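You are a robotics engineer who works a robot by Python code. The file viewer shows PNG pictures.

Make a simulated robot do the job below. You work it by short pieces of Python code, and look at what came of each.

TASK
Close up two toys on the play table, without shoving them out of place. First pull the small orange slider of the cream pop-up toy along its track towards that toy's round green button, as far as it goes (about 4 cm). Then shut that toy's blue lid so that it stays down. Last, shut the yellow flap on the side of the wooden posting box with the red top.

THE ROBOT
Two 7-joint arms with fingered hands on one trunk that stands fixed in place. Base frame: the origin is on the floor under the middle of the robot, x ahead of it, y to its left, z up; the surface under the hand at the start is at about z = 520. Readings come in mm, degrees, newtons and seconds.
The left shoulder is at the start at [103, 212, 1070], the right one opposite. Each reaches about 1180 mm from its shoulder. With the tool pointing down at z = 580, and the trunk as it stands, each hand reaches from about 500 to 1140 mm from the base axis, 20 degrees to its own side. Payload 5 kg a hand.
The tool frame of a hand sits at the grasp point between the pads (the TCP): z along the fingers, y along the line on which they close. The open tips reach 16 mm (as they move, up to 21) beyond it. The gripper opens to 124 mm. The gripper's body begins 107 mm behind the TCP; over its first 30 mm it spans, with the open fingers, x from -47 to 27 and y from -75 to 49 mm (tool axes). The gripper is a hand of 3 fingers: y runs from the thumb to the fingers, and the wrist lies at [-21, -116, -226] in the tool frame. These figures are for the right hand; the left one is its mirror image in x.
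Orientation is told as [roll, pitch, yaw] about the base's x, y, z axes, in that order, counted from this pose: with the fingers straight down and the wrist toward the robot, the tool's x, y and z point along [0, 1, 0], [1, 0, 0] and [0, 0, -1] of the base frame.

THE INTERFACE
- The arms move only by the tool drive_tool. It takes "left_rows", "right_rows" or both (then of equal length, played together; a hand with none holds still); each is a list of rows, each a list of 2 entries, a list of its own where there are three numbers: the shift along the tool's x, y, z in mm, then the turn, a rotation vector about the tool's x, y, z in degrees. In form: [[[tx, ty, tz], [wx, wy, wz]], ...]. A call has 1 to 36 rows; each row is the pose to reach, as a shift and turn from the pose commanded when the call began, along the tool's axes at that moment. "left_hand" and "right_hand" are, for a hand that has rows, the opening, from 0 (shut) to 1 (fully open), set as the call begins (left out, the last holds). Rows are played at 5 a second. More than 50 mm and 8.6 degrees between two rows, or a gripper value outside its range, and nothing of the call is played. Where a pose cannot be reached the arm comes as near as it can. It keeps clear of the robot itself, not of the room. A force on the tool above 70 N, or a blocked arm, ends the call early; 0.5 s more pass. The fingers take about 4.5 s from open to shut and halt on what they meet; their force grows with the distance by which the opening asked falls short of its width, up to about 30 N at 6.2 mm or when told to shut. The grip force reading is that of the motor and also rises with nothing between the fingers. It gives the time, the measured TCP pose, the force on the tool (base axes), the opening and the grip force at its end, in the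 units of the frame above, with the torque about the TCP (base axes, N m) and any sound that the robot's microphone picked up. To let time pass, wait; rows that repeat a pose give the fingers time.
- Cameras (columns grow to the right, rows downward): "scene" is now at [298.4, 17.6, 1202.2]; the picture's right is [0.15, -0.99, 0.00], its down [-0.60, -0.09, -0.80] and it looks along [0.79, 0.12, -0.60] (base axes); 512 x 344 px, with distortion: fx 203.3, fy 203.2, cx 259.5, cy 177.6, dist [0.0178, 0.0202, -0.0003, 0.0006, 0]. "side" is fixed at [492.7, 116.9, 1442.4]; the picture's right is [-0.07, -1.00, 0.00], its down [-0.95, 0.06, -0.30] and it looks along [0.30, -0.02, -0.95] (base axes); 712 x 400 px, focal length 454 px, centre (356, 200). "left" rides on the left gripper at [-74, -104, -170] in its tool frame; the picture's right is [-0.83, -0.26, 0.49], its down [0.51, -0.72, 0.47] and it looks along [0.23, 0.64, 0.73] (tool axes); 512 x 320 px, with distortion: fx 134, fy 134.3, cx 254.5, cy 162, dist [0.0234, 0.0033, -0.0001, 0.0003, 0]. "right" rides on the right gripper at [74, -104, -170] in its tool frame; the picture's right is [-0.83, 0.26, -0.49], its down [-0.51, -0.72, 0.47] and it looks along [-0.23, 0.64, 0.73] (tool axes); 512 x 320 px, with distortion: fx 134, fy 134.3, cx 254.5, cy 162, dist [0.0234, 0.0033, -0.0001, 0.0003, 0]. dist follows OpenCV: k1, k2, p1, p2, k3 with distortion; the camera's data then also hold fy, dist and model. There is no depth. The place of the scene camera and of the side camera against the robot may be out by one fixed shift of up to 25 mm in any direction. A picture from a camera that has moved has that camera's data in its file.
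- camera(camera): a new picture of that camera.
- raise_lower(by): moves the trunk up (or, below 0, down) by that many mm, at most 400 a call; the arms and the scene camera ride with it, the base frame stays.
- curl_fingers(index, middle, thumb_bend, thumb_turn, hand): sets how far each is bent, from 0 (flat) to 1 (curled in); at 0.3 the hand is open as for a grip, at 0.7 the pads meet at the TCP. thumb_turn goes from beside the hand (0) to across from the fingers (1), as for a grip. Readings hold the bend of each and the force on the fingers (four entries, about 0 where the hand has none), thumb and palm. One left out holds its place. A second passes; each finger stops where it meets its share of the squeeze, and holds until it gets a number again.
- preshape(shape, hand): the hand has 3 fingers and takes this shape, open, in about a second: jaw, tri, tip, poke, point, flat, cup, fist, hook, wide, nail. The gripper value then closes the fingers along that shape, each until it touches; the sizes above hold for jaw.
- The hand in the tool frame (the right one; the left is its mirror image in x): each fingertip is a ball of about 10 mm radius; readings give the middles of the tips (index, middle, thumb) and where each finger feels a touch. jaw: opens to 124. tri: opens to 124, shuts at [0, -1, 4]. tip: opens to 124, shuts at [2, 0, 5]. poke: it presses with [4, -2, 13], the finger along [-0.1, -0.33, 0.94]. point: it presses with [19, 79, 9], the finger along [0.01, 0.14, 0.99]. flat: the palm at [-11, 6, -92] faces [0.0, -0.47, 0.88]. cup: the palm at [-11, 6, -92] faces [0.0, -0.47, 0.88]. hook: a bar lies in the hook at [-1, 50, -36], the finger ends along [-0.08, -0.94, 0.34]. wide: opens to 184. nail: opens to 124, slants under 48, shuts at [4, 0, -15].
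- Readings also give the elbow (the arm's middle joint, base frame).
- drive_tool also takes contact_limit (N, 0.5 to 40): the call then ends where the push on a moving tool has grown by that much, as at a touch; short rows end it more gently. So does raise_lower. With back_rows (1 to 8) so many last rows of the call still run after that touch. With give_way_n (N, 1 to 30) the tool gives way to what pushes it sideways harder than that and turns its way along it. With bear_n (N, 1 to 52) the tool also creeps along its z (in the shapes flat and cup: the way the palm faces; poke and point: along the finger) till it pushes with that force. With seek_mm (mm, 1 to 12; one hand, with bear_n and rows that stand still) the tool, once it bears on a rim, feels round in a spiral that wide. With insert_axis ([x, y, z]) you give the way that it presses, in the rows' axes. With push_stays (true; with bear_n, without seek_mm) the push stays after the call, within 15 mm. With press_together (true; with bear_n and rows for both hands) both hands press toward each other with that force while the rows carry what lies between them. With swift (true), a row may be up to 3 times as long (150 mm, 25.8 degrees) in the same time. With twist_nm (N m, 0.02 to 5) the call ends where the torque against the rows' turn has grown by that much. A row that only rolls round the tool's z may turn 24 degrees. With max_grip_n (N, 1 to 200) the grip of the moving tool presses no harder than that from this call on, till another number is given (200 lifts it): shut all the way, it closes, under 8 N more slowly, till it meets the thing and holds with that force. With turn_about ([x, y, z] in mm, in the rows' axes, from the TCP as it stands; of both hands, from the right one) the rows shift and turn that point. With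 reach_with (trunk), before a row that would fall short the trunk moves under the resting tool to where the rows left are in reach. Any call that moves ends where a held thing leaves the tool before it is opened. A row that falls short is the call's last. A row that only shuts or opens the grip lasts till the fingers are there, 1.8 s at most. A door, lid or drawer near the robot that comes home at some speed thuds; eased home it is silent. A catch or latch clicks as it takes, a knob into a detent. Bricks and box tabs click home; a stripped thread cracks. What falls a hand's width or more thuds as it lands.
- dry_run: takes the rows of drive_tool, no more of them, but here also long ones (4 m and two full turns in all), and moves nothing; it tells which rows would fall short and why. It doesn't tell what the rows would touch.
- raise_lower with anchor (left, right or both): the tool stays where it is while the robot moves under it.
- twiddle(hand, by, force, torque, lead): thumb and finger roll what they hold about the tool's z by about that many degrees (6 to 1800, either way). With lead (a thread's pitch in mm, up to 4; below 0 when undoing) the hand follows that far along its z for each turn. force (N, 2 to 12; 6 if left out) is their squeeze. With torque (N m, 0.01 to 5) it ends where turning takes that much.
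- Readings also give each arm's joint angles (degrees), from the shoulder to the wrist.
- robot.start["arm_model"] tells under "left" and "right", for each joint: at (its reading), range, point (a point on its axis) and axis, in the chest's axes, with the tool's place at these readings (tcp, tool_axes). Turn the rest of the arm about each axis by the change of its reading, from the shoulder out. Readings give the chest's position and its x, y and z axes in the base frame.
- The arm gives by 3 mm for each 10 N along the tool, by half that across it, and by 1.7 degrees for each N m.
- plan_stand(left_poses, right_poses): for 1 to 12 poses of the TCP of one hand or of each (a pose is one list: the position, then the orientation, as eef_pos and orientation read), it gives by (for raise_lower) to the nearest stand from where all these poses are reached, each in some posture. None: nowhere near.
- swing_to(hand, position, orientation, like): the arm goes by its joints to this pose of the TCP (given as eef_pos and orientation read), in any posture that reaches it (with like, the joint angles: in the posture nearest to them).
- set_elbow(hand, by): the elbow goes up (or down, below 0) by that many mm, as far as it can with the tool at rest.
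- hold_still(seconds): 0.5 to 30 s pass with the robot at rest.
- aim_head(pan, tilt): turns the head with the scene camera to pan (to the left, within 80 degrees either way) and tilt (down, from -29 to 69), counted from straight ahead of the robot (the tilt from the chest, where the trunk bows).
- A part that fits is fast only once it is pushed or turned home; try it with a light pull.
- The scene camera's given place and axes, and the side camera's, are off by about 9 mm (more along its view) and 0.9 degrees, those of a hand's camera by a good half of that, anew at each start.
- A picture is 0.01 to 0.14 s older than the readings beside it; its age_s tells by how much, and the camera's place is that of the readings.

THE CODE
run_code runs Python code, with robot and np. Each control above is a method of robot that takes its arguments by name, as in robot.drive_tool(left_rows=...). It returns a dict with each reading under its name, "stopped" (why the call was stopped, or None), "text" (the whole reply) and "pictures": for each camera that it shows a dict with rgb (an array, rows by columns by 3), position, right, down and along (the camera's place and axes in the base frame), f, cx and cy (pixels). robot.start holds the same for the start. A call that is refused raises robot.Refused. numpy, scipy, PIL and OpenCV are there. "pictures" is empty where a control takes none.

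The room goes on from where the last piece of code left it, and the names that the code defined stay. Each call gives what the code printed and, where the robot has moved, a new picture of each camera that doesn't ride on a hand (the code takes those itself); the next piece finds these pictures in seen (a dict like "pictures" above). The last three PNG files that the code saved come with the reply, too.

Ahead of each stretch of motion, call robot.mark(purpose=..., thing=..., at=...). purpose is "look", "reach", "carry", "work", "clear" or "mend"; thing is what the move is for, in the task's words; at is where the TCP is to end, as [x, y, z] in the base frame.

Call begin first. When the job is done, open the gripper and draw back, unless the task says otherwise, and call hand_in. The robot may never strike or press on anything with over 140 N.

Request:
begin()

```text
The code runs in /workdir/runs/start0.
time: 0.0
left_eef_pos: [710.0, 389.6, 852.9]
left_orientation: [0.0, 0.1, 0.0]
left_ft_force: [-0.5, -0.8, -1.1]
left_torque: [0.02, -0.01, 0.03]
left_finger_gap: 124.0
left_grasp_force: 0.1
left_shape: jaw
left_bend: [0.3, 0.3, 0.3, 0.97]
left_finger forces: [0.1, 0.0, 0.1, 0.0, 0.0, 0.1]
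left_fingertips: [[-9.2, 70.8, 4.3], [15.9, 71.5, 4.0], [-0.6, -72.2, 1.8]]
left_joint angles: [64.7, 44.7, -1.7, 118.9, 44.4, -100.3, 21.4]
left_elbow: [292.8, 547.4, 782.4]
right_eef_pos: [726.0, -197.7, 847.4]
right_orientation: [0.0, 0.0, 0.0]
right_ft_force: [-0.3, 0.4, 0.4]
right_torque: [-0.01, -0.05, -0.01]
right_finger_gap: 123.8
right_grasp_force: 0.1
right_shape: jaw
right_bend: [0.3, 0.3, 0.3, 0.97]
right_finger forces: [0.0, 0.0, 0.0, 0.1, 0.0, 0.0]
right_fingertips: [[9.5, 70.7, 3.8], [-15.5, 71.1, 4.6], [0.7, -71.7, 2.6]]
right_joint angles: [71.4, 17.8, -10.8, 122.2, 18.8, -114.9, 20.2]
right_elbow: [391.0, -351.2, 711.1]
trunk travel left (down, up): [-258.0, 306.0]
chest position: [86.7, 0.1, 1081.2]
chest axes: [[0.7987, 0.0003, -0.6017], [-0.0004, 1.0, 0.0], [0.6017, 0.0002, 0.7987]]
head pan, tilt: [8.6, 37.1]
at 0 s; pictures: scene, side
```

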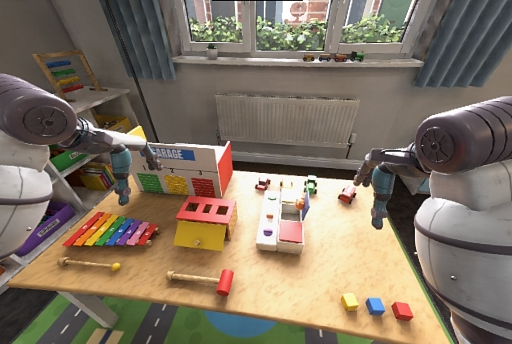

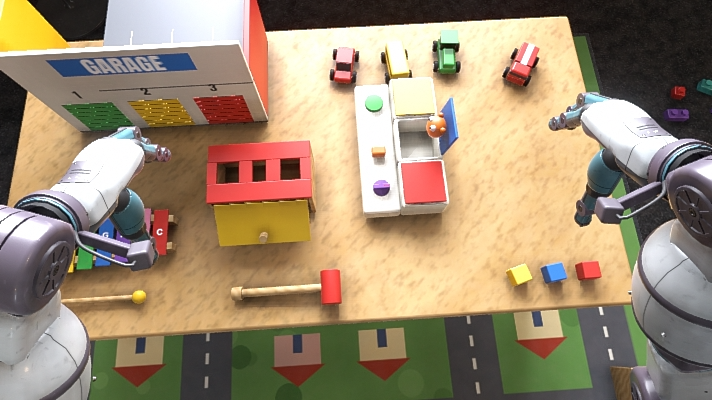

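```python
from PIL import Image
import cv2, json
S=robot.start
print(S.keys())
for k,v in S['pictures'].items():
    print(k,{a:(b if a!='rgb' else b.shape) for a,b in v.items()})
print(S['arm_model'])
def crop(p,box,s,name):
    im=Image.fromarray(np.asarray(p['rgb']).astype(np.uint8)).crop(box)
    im=im.resize((int(im.width*s),int(im.height*s)),Image.BICUBIC); im.save(name)
crop(S['pictures']['side'],(330,60,490,240),6,'a.png')
crop(S['pictures']['side'],(180,120,350,280),6,'b.png')
crop(S['pictures']['scene'],(160,165,330,275),7,'c.png')
```

```text
dict_keys(['stopped', 'text', 'time', 'left_eef_pos', 'left_orientation', 'left_ft_force', 'left_torque', 'left_finger_gap', 'left_grasp_force', 'left_shape', 'left_bend', 'left_finger forces', 'left_fingertips', 'left_joint angles', 'left_elbow', 'right_eef_pos', 'right_orientation', 'right_ft_force', 'right_torque', 'right_finger_gap', 'right_grasp_force', 'right_shape', 'right_bend', 'right_finger forces', 'right_fingertips', 'right_joint angles', 'right_elbow', 'trunk travel left (down, up)', 'chest position', 'chest axes', 'head pan, tilt', 'pictures', 'arm_model'])
scene {'position': array([ 298.4,   17.6, 1202.2]), 'right': array([ 0.1491, -0.9888,  0.    ]), 'down': array([-0.5969, -0.09  , -0.7973]), 'along': array([ 0.7884,  0.1189, -0.6036]), 'f': 203.3, 'cx': 259.5, 'cy': 177.6, 'fy': 203.2, 'dist': array([ 0.0178,  0.0202, -0.0003,  0.0006,  0.    ]), 'model': 'radial', 'age_s': 0.039, 'rgb': (344, 512, 3)}
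right {'position': array([ 623.6, -125.3, 1016.2]), 'right': array([ 0.2627, -0.8299,  0.4921]), 'down': array([-0.7216, -0.5075, -0.4708]), 'along': array([ 0.6405, -0.2315, -0.7322]), 'f': 134.0, 'cx': 254.5, 'cy': 162.0, 'fy': 134.3, 'dist': array([ 0.0234,  0.0033, -0.0001,  0.0003,  0.    ]), 'model': 'radial', 'age_s': 0.039, 'rgb': (320, 512, 3)}
left {'position': array([ 606.1,  315.2, 1022.8]), 'right': array([-0.2618, -0.8307, -0.4912]), 'down': array([-0.7225,  0.5062, -0.471 ]), 'along': array([ 0.6399,  0.2316, -0.7327]), 'f': 134.0, 'cx': 254.5, 'cy': 162.0, 'fy': 134.3, 'dist': array([ 0.0234,  0.0033, -0.0001,  0.0003,  0.    ]), 'model': 'radial', 'age_s': 0.053, 'rgb': (320, 512, 3)}
side {'position': array([ 492.7,  116.9, 1442.4]), 'right': array([-0.0666, -0.9978,  0.    ]), 'down': array([-0.9515,  0.0635, -0.3009]), 'along': array([ 0.3003, -0.02  , -0.9536]), 'f': 454.3, 'cx': 356.0, 'cy': 200.0, 'age_s': 0.031, 'rgb': (400, 712, 3)}
{'left': {'at': [64.66, 44.66, -1.73, 118.9, 44.4, -100.33, 21.39], 'range': [[-66.0, 170.0], [-23.0, 147.0], [-147.0, 147.0], [2.0, 144.0], [-164.0, 164.0], [-115.0, 115.0], [-172.0, 172.0]], 'point': [[20.0, 127.9, 0.0], [20.0, 211.7, 0.0], [112.3, 312.6, -43.7], [343.6, 547.2, -113.5], [382.9, 518.3, 23.8], [407.2, 410.7, 303.1], [460.0, 410.7, 287.9]], 'axis': [[0.0, -1.0, 0.0], [0.4281, 0.0, 0.9037], [-0.6428, -0.703, 0.3045], [0.6221, -0.7109, -0.328], [-0.0807, 0.3585, -0.93], [-0.1004, -0.9313, -0.3502], [-0.9611, -0.0002, 0.2761]], 'slides': [False, False, False, False, False, False, False], 'tcp': [635.3, 389.4, 192.6], 'tool_axes': [[-0.0003, 1.0, -0.0004], [0.7989, 0.0005, 0.6014], [0.6014, -0.0001, -0.7989]]}, 'right': {'at': [71.4, 17.81, -10.79, 122.24, 18.78, -114.92, 20.25], 'range': [[-66.0, 170.0],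 [-23.0, 147.0], [-147.0, 147.0], [2.0, 144.0], [-164.0, 164.0], [-115.0, 115.0], [-172.0, 172.0]], 'point': [[20.0, -128.0, 0.0], [20.0, -211.7, 0.0], [149.5, -255.6, -43.6], [464.9, -351.7, -112.5], [475.2, -313.2, 27.7], [424.1, -218.9, 308.2], [476.9, -218.9, 293.0]], 'axis': [[0.0, -1.0, 0.0], [-0.319, 0.0, -0.9477], [0.9023, -0.3059, -0.3037], [-0.2251, -0.9352, 0.2733], [-0.1704, 0.314, 0.934], [0.0957, -0.9381, 0.3328], [0.9612, 0.0002, -0.2758]], 'slides': [False, False, False, False, False, False, False], 'tcp': [652.2, -197.5, 197.7], 'tool_axes': [[-0.0003, 1.0, -0.0002], [0.7987, 0.0003, 0.6017], [0.6017, 0.0, -0.7987]]}}
at 0 s; pictures: a.png, b.png, c.png
```

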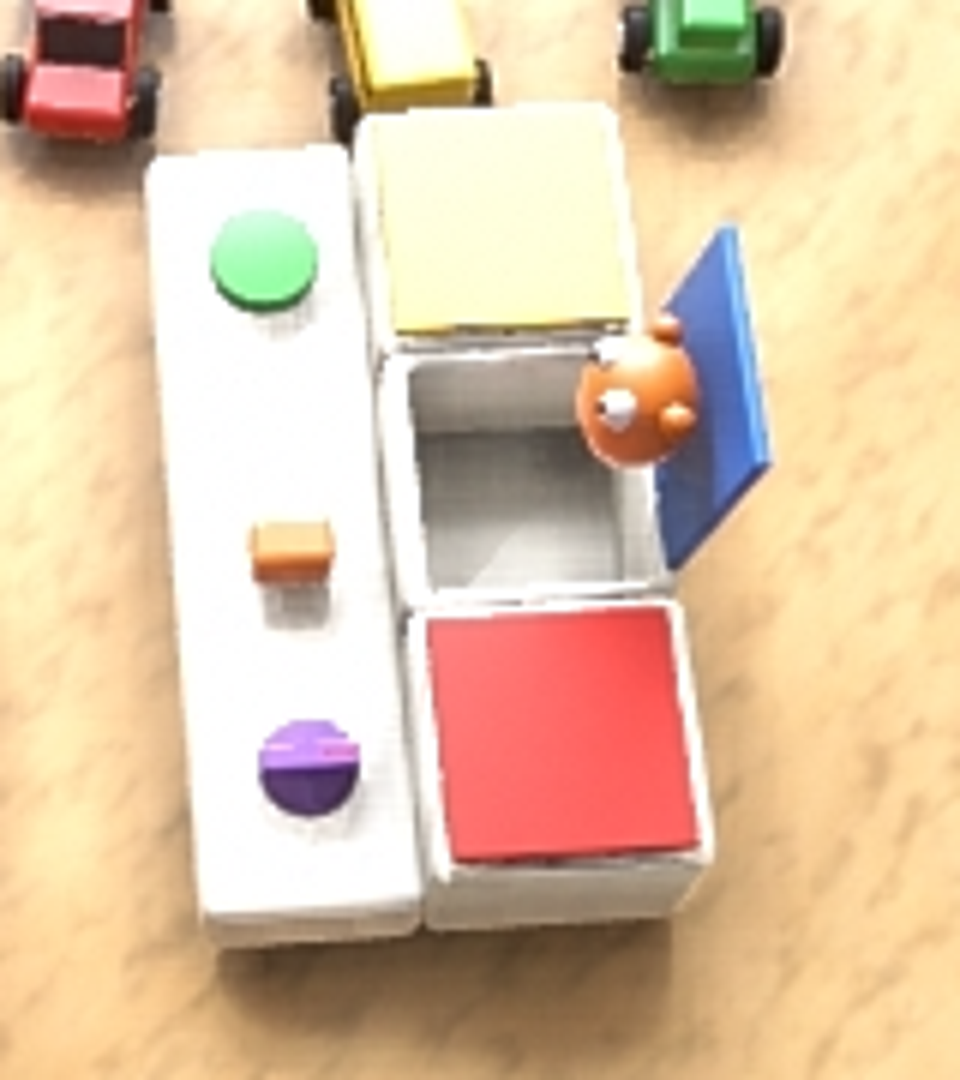

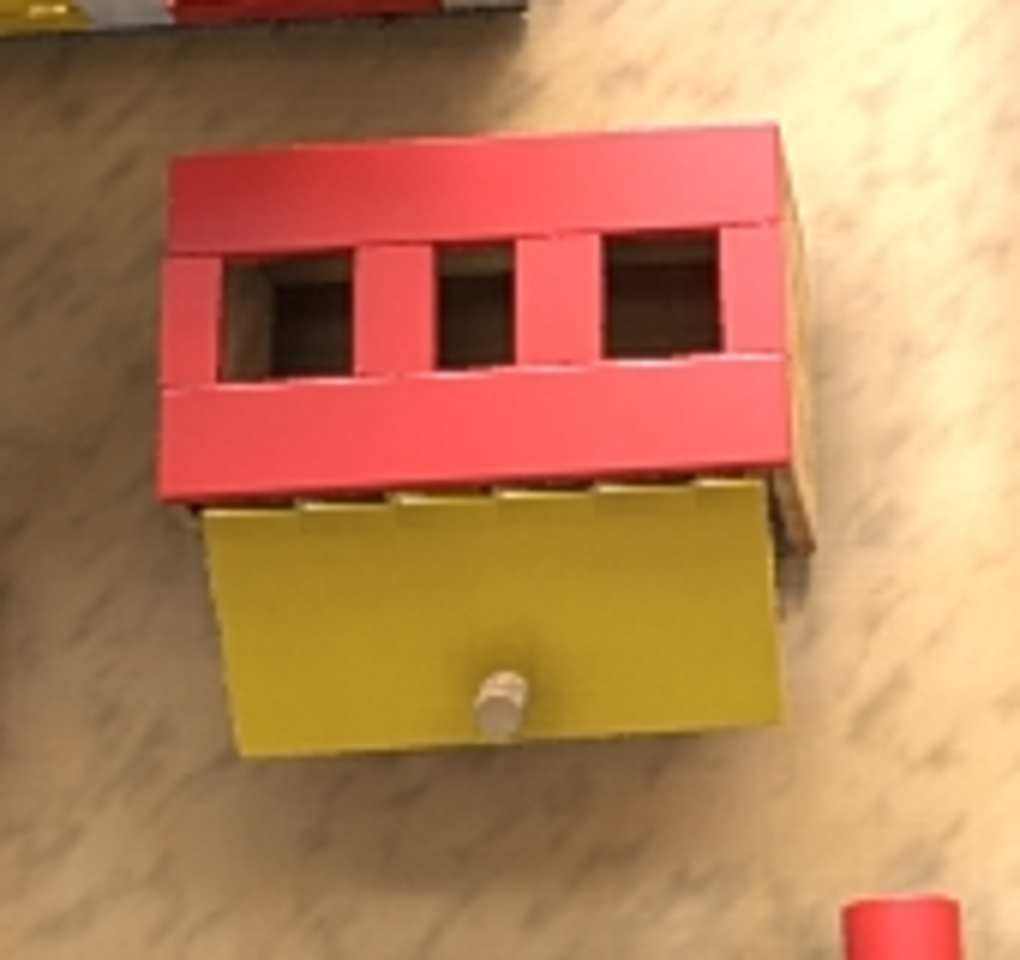

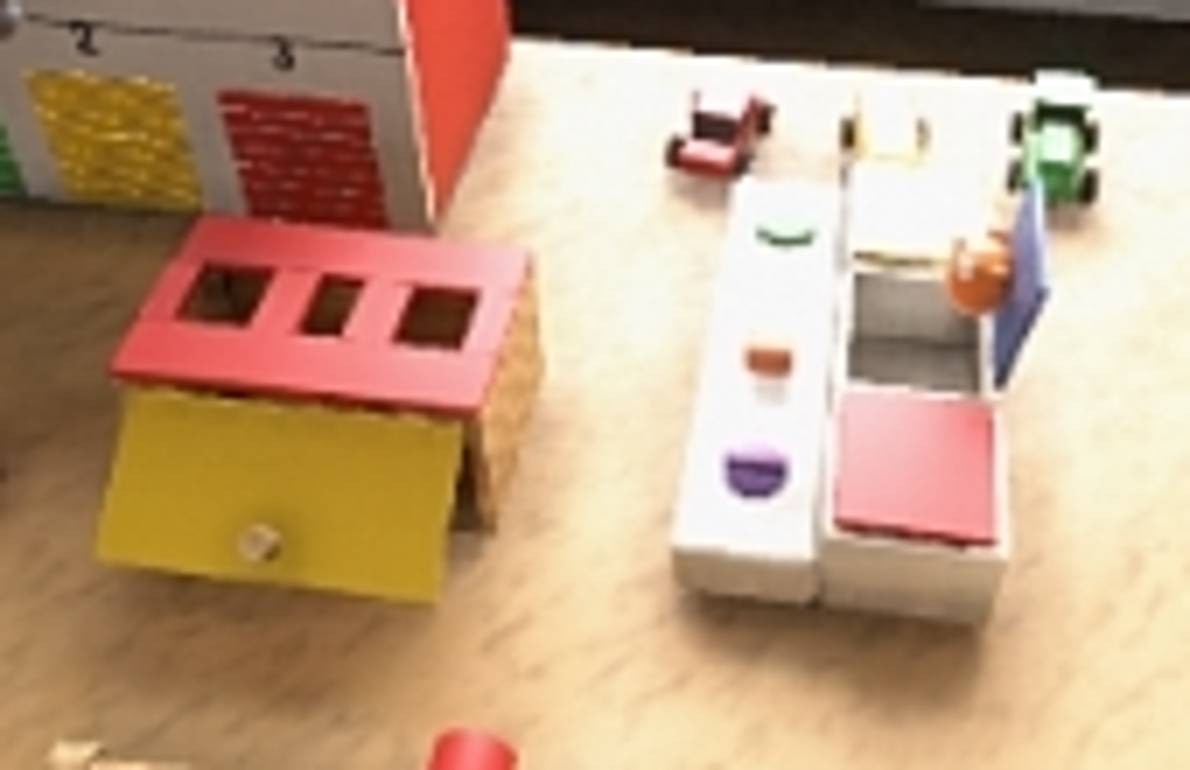

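```python
P0=S['pictures']
crop(P0['left'],(0,0,512,320),2.5,'a.png')
crop(P0['right'],(0,0,512,320),2.5,'b.png')
crop(P0['side'],(0,0,712,400),2,'c.png')
```

```text
at 0 s; pictures: a.png, b.png, c.png
```

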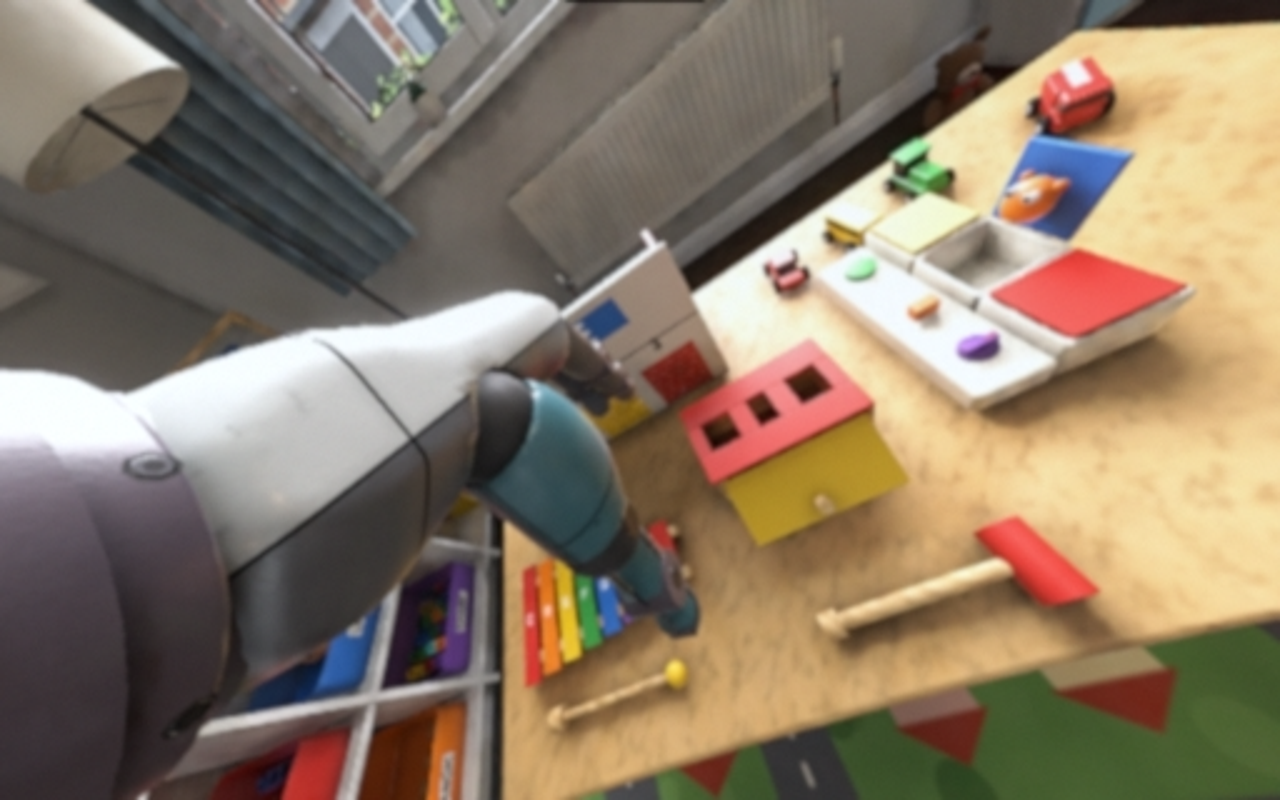

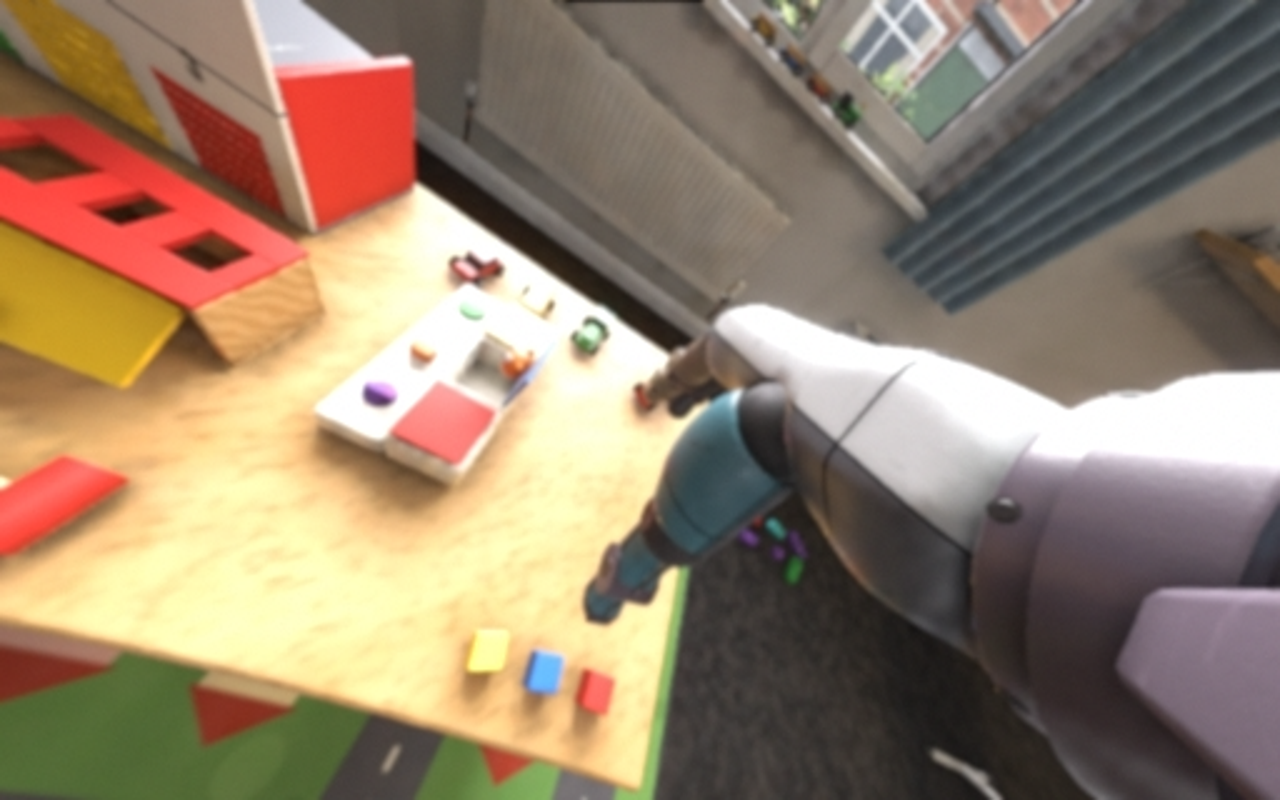

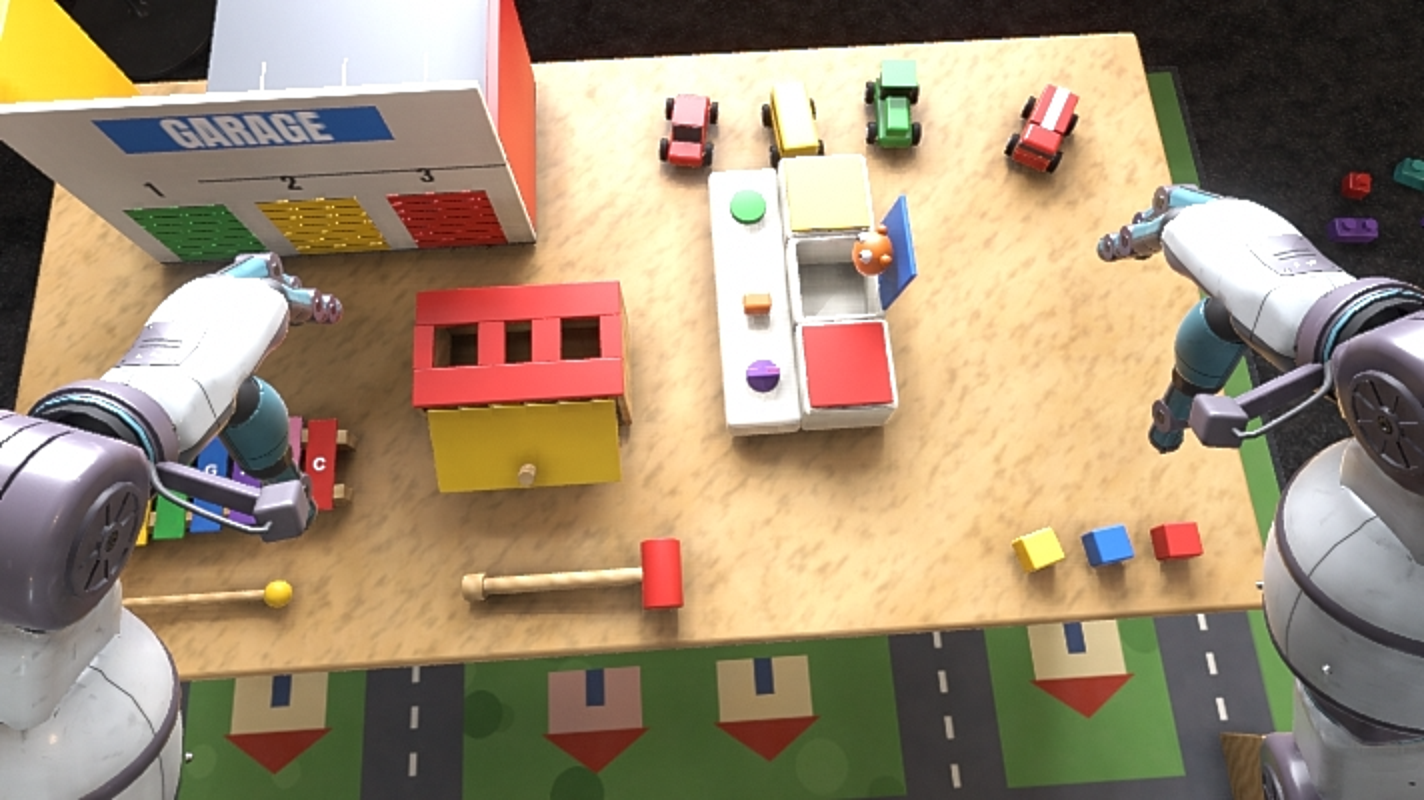

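```python
crop(P0['left'],(315,40,495,180),7,'a.png')
crop(P0['right'],(115,95,255,205),8,'b.png')
crop(P0['scene'],(245,170,325,265),11,'c.png')
```

```text
at 0 s; pictures: a.png, b.png, c.png
```

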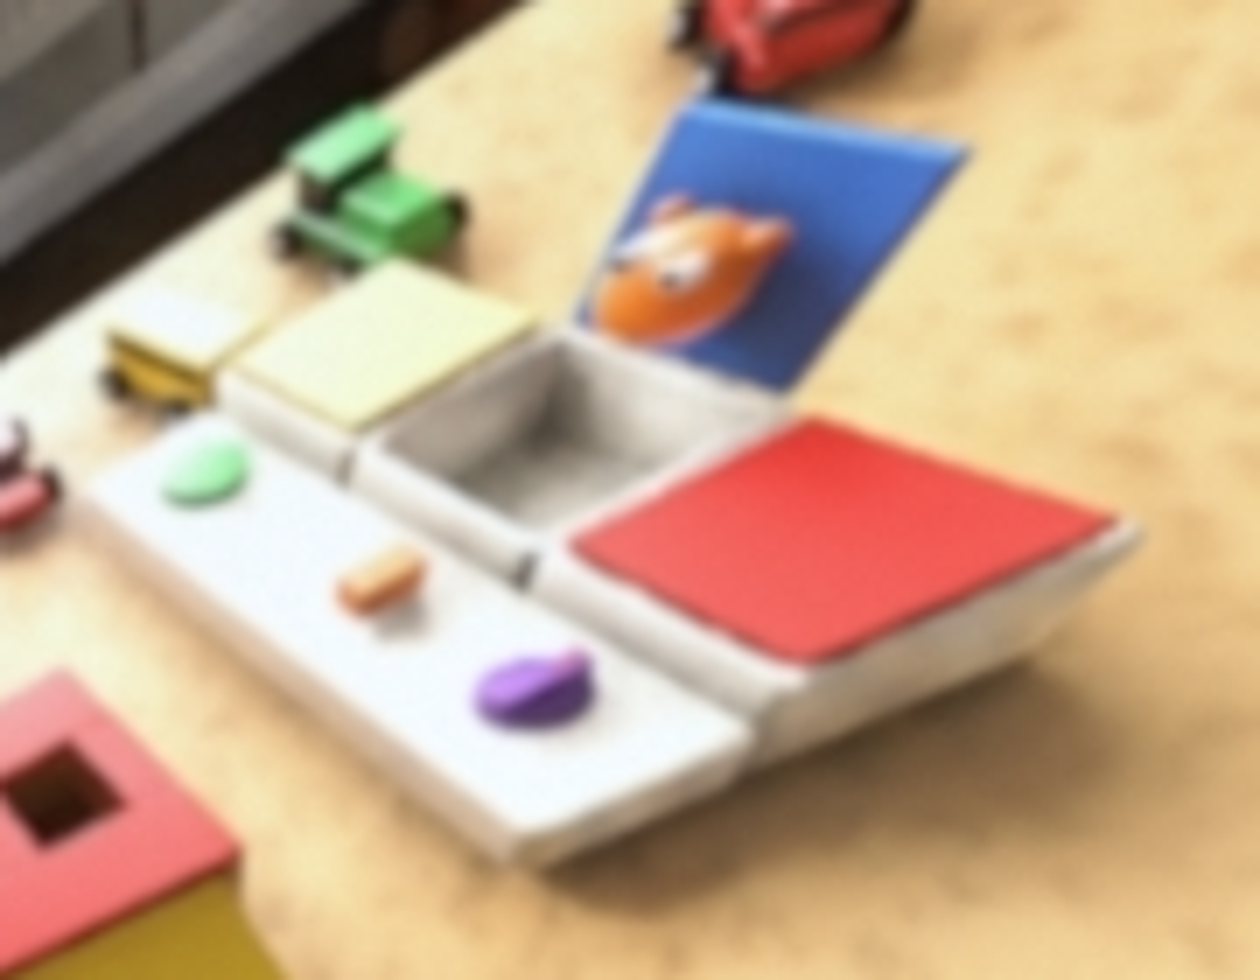

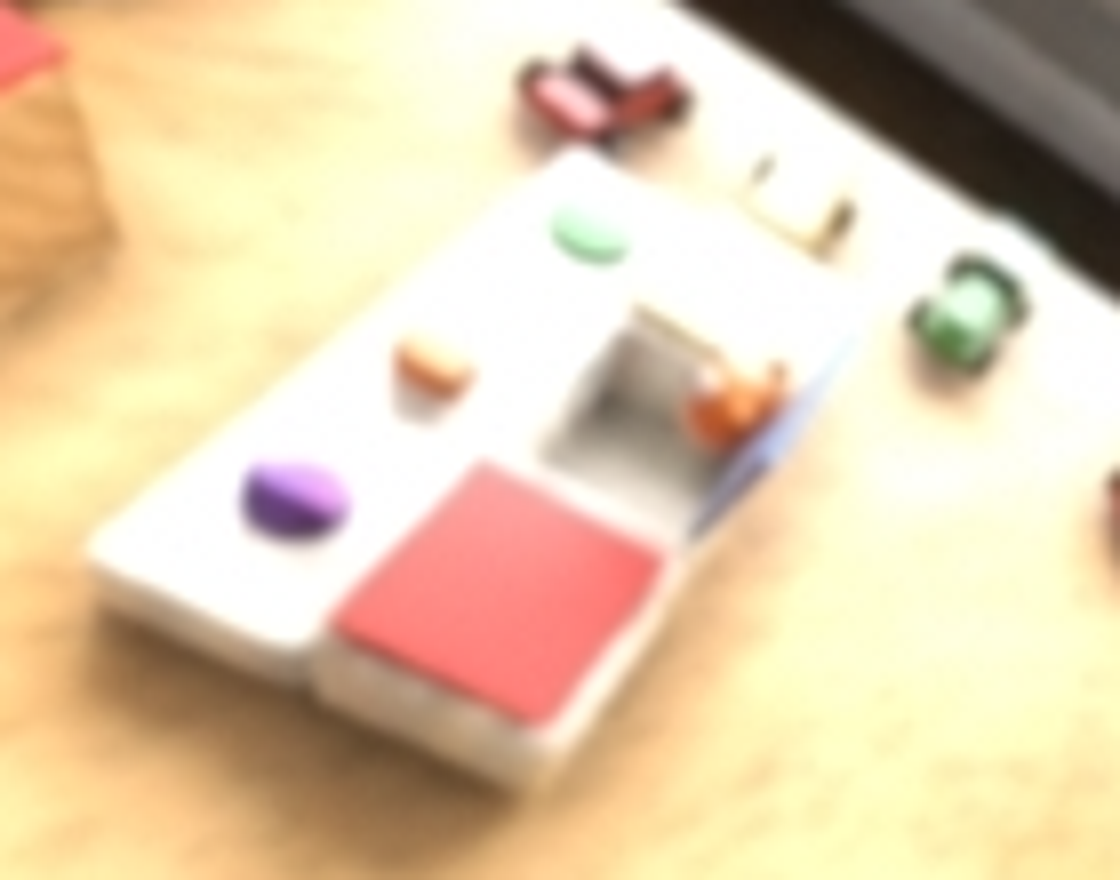

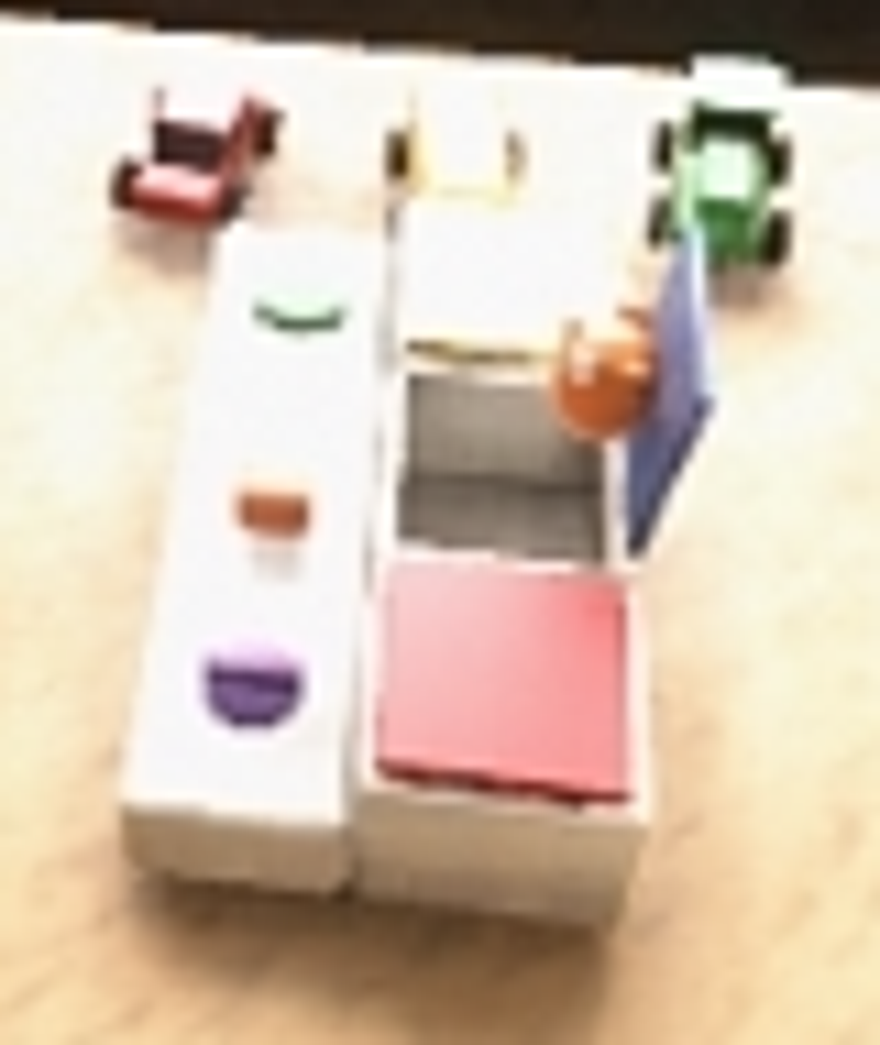

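```python
crop(P0['left'],(260,125,380,230),9,'a.png')
crop(P0['right'],(0,35,145,165),8,'b.png')
crop(P0['scene'],(165,185,250,260),12,'c.png')
```

```text
at 0 s; pictures: a.png, b.png, c.png
```

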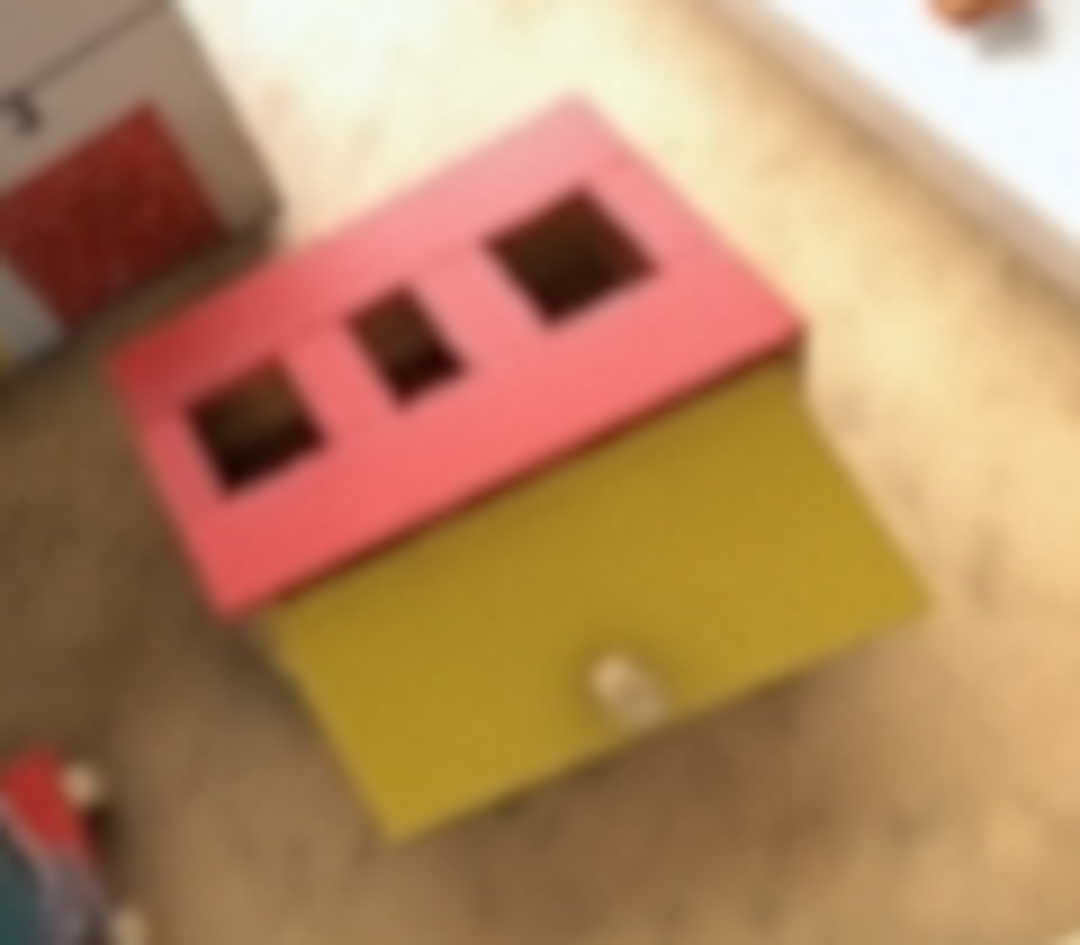

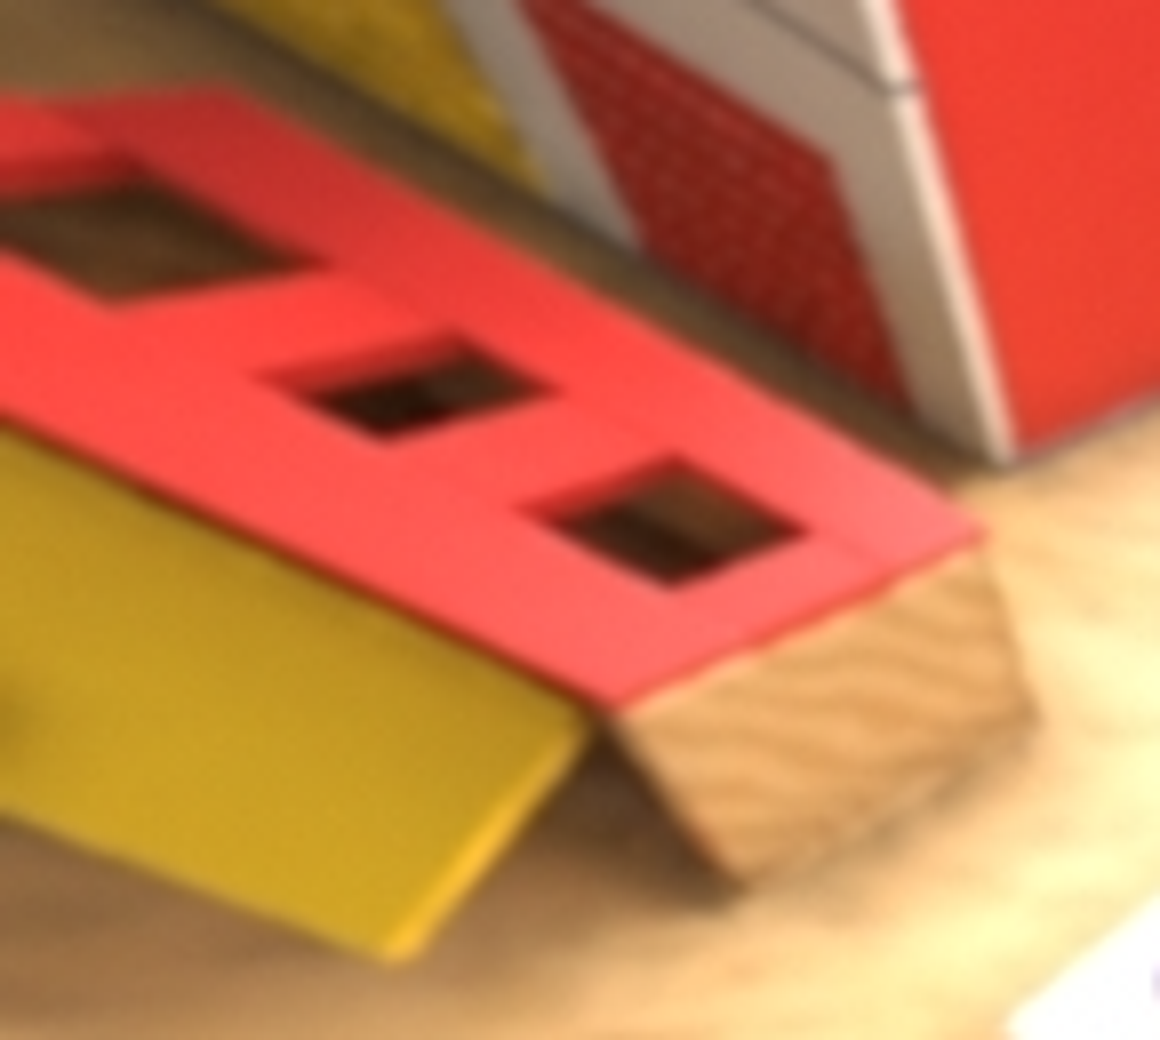

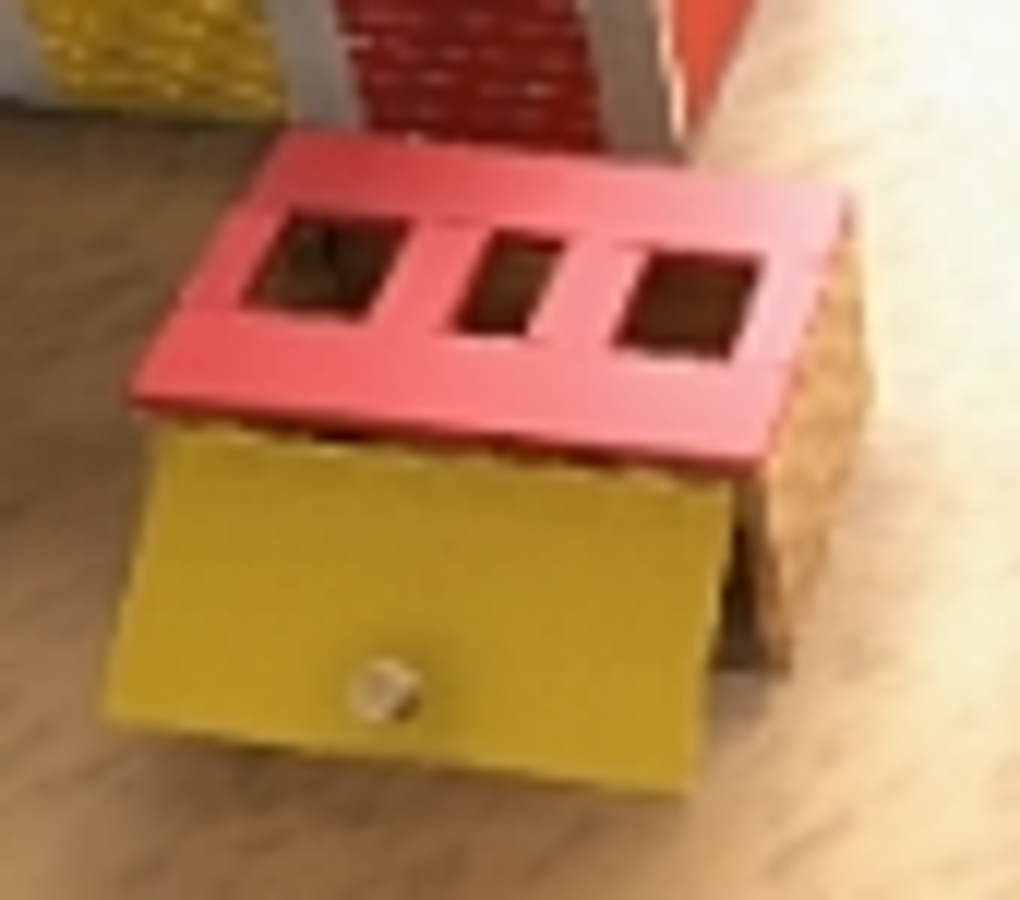

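```python
from scipy.spatial.transform import Rotation as Rot
from scipy.optimize import least_squares
from PIL import ImageDraw
R0=np.array([[0,1,0],[1,0,0],[0,0,-1]],float).T
def Rof(o): return Rot.from_euler('xyz',o,degrees=True).as_matrix()@R0
def oof(R): return Rot.from_matrix(R@R0.T).as_euler('xyz',degrees=True)
def camR(p): return np.array([p['right'],p['down'],p['along']],float)
def proj(p,X,d=None):
    X=np.atleast_2d(np.array(X,float)); R=camR(p); c=(X-np.array(p['position']))@R.T
    if d is not None: c=Rot.from_rotvec(np.radians(d[3:])).apply(c-d[:3])
    x=c[:,0]/c[:,2]; y=c[:,1]/c[:,2]
    if 'dist' in p:
        k1,k2,p1,p2,k3=p['dist']; r2=x*x+y*y; f=1+k1*r2+k2*r2**2+k3*r2**3
        x,y=x*f+2*p1*x*y+p2*(r2+2*x*x), y*f+p1*(r2+2*y*y)+2*p2*x*y
    return np.stack([p['cx']+p['f']*x,p['cy']+p.get('fy',p['f'])*y],1)
def tips(r,h): return np.array(r[h+'_eef_pos'])+np.array(r[h+'_fingertips'])@Rof(r[h+'_orientation']).T
def view(p,box,s,pts=None,d=None,name=None,rad=3):
    im=Image.fromarray(np.asarray(p['rgb']).astype(np.uint8)).crop(box)
    im=im.resize((int(im.width*s),int(im.height*s)),Image.BICUBIC)
    if pts is not None:
        dr=ImageDraw.Draw(im)
        for i,(u,v) in enumerate(proj(p,pts,d)):
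            X=(u+.5-box[0])*s;Y=(v+.5-box[1])*s
            dr.ellipse([X-rad,Y-rad,X+rad,Y+rad],outline=(0,255,0)); dr.text((X+5,Y),str(i),fill=(0,255,255))
    if name: im.save(name)
    return im
def hcat(ims,name):
    W=sum(i.width for i in ims);H=max(i.height for i in ims);o=Image.new('RGB',(W,H));x=0
    for i in ims:o.paste(i,(x,0));x+=i.width
    o.save(name)
T=np.vstack([tips(S,'left'),tips(S,'right')]);print(T)
hcat([view(P0['side'],(100,110,190,280),6,T),view(P0['side'],(535,80,625,250),6,T)],'a.png')
hcat([view(P0['scene'],(100,130,180,220),8,T),view(P0['scene'],(340,140,420,240),8,T)],'b.png')
hcat([view(P0['left'],(200,110,300,270),6,T[:3]),view(P0['right'],(220,110,320,270),6,T[3:])],'c.png')
```

```text
[[ 780.79238725  380.4         848.4764373 ]
 [ 781.49290979  405.5         848.77521511]
 [ 637.79696838  389.          851.22601545]
 [ 796.7        -188.2         843.6       ]
 [ 797.1        -213.2         842.8       ]
 [ 654.3        -197.          844.8       ]]
at 0 s; pictures: a.png, b.png, c.png
```

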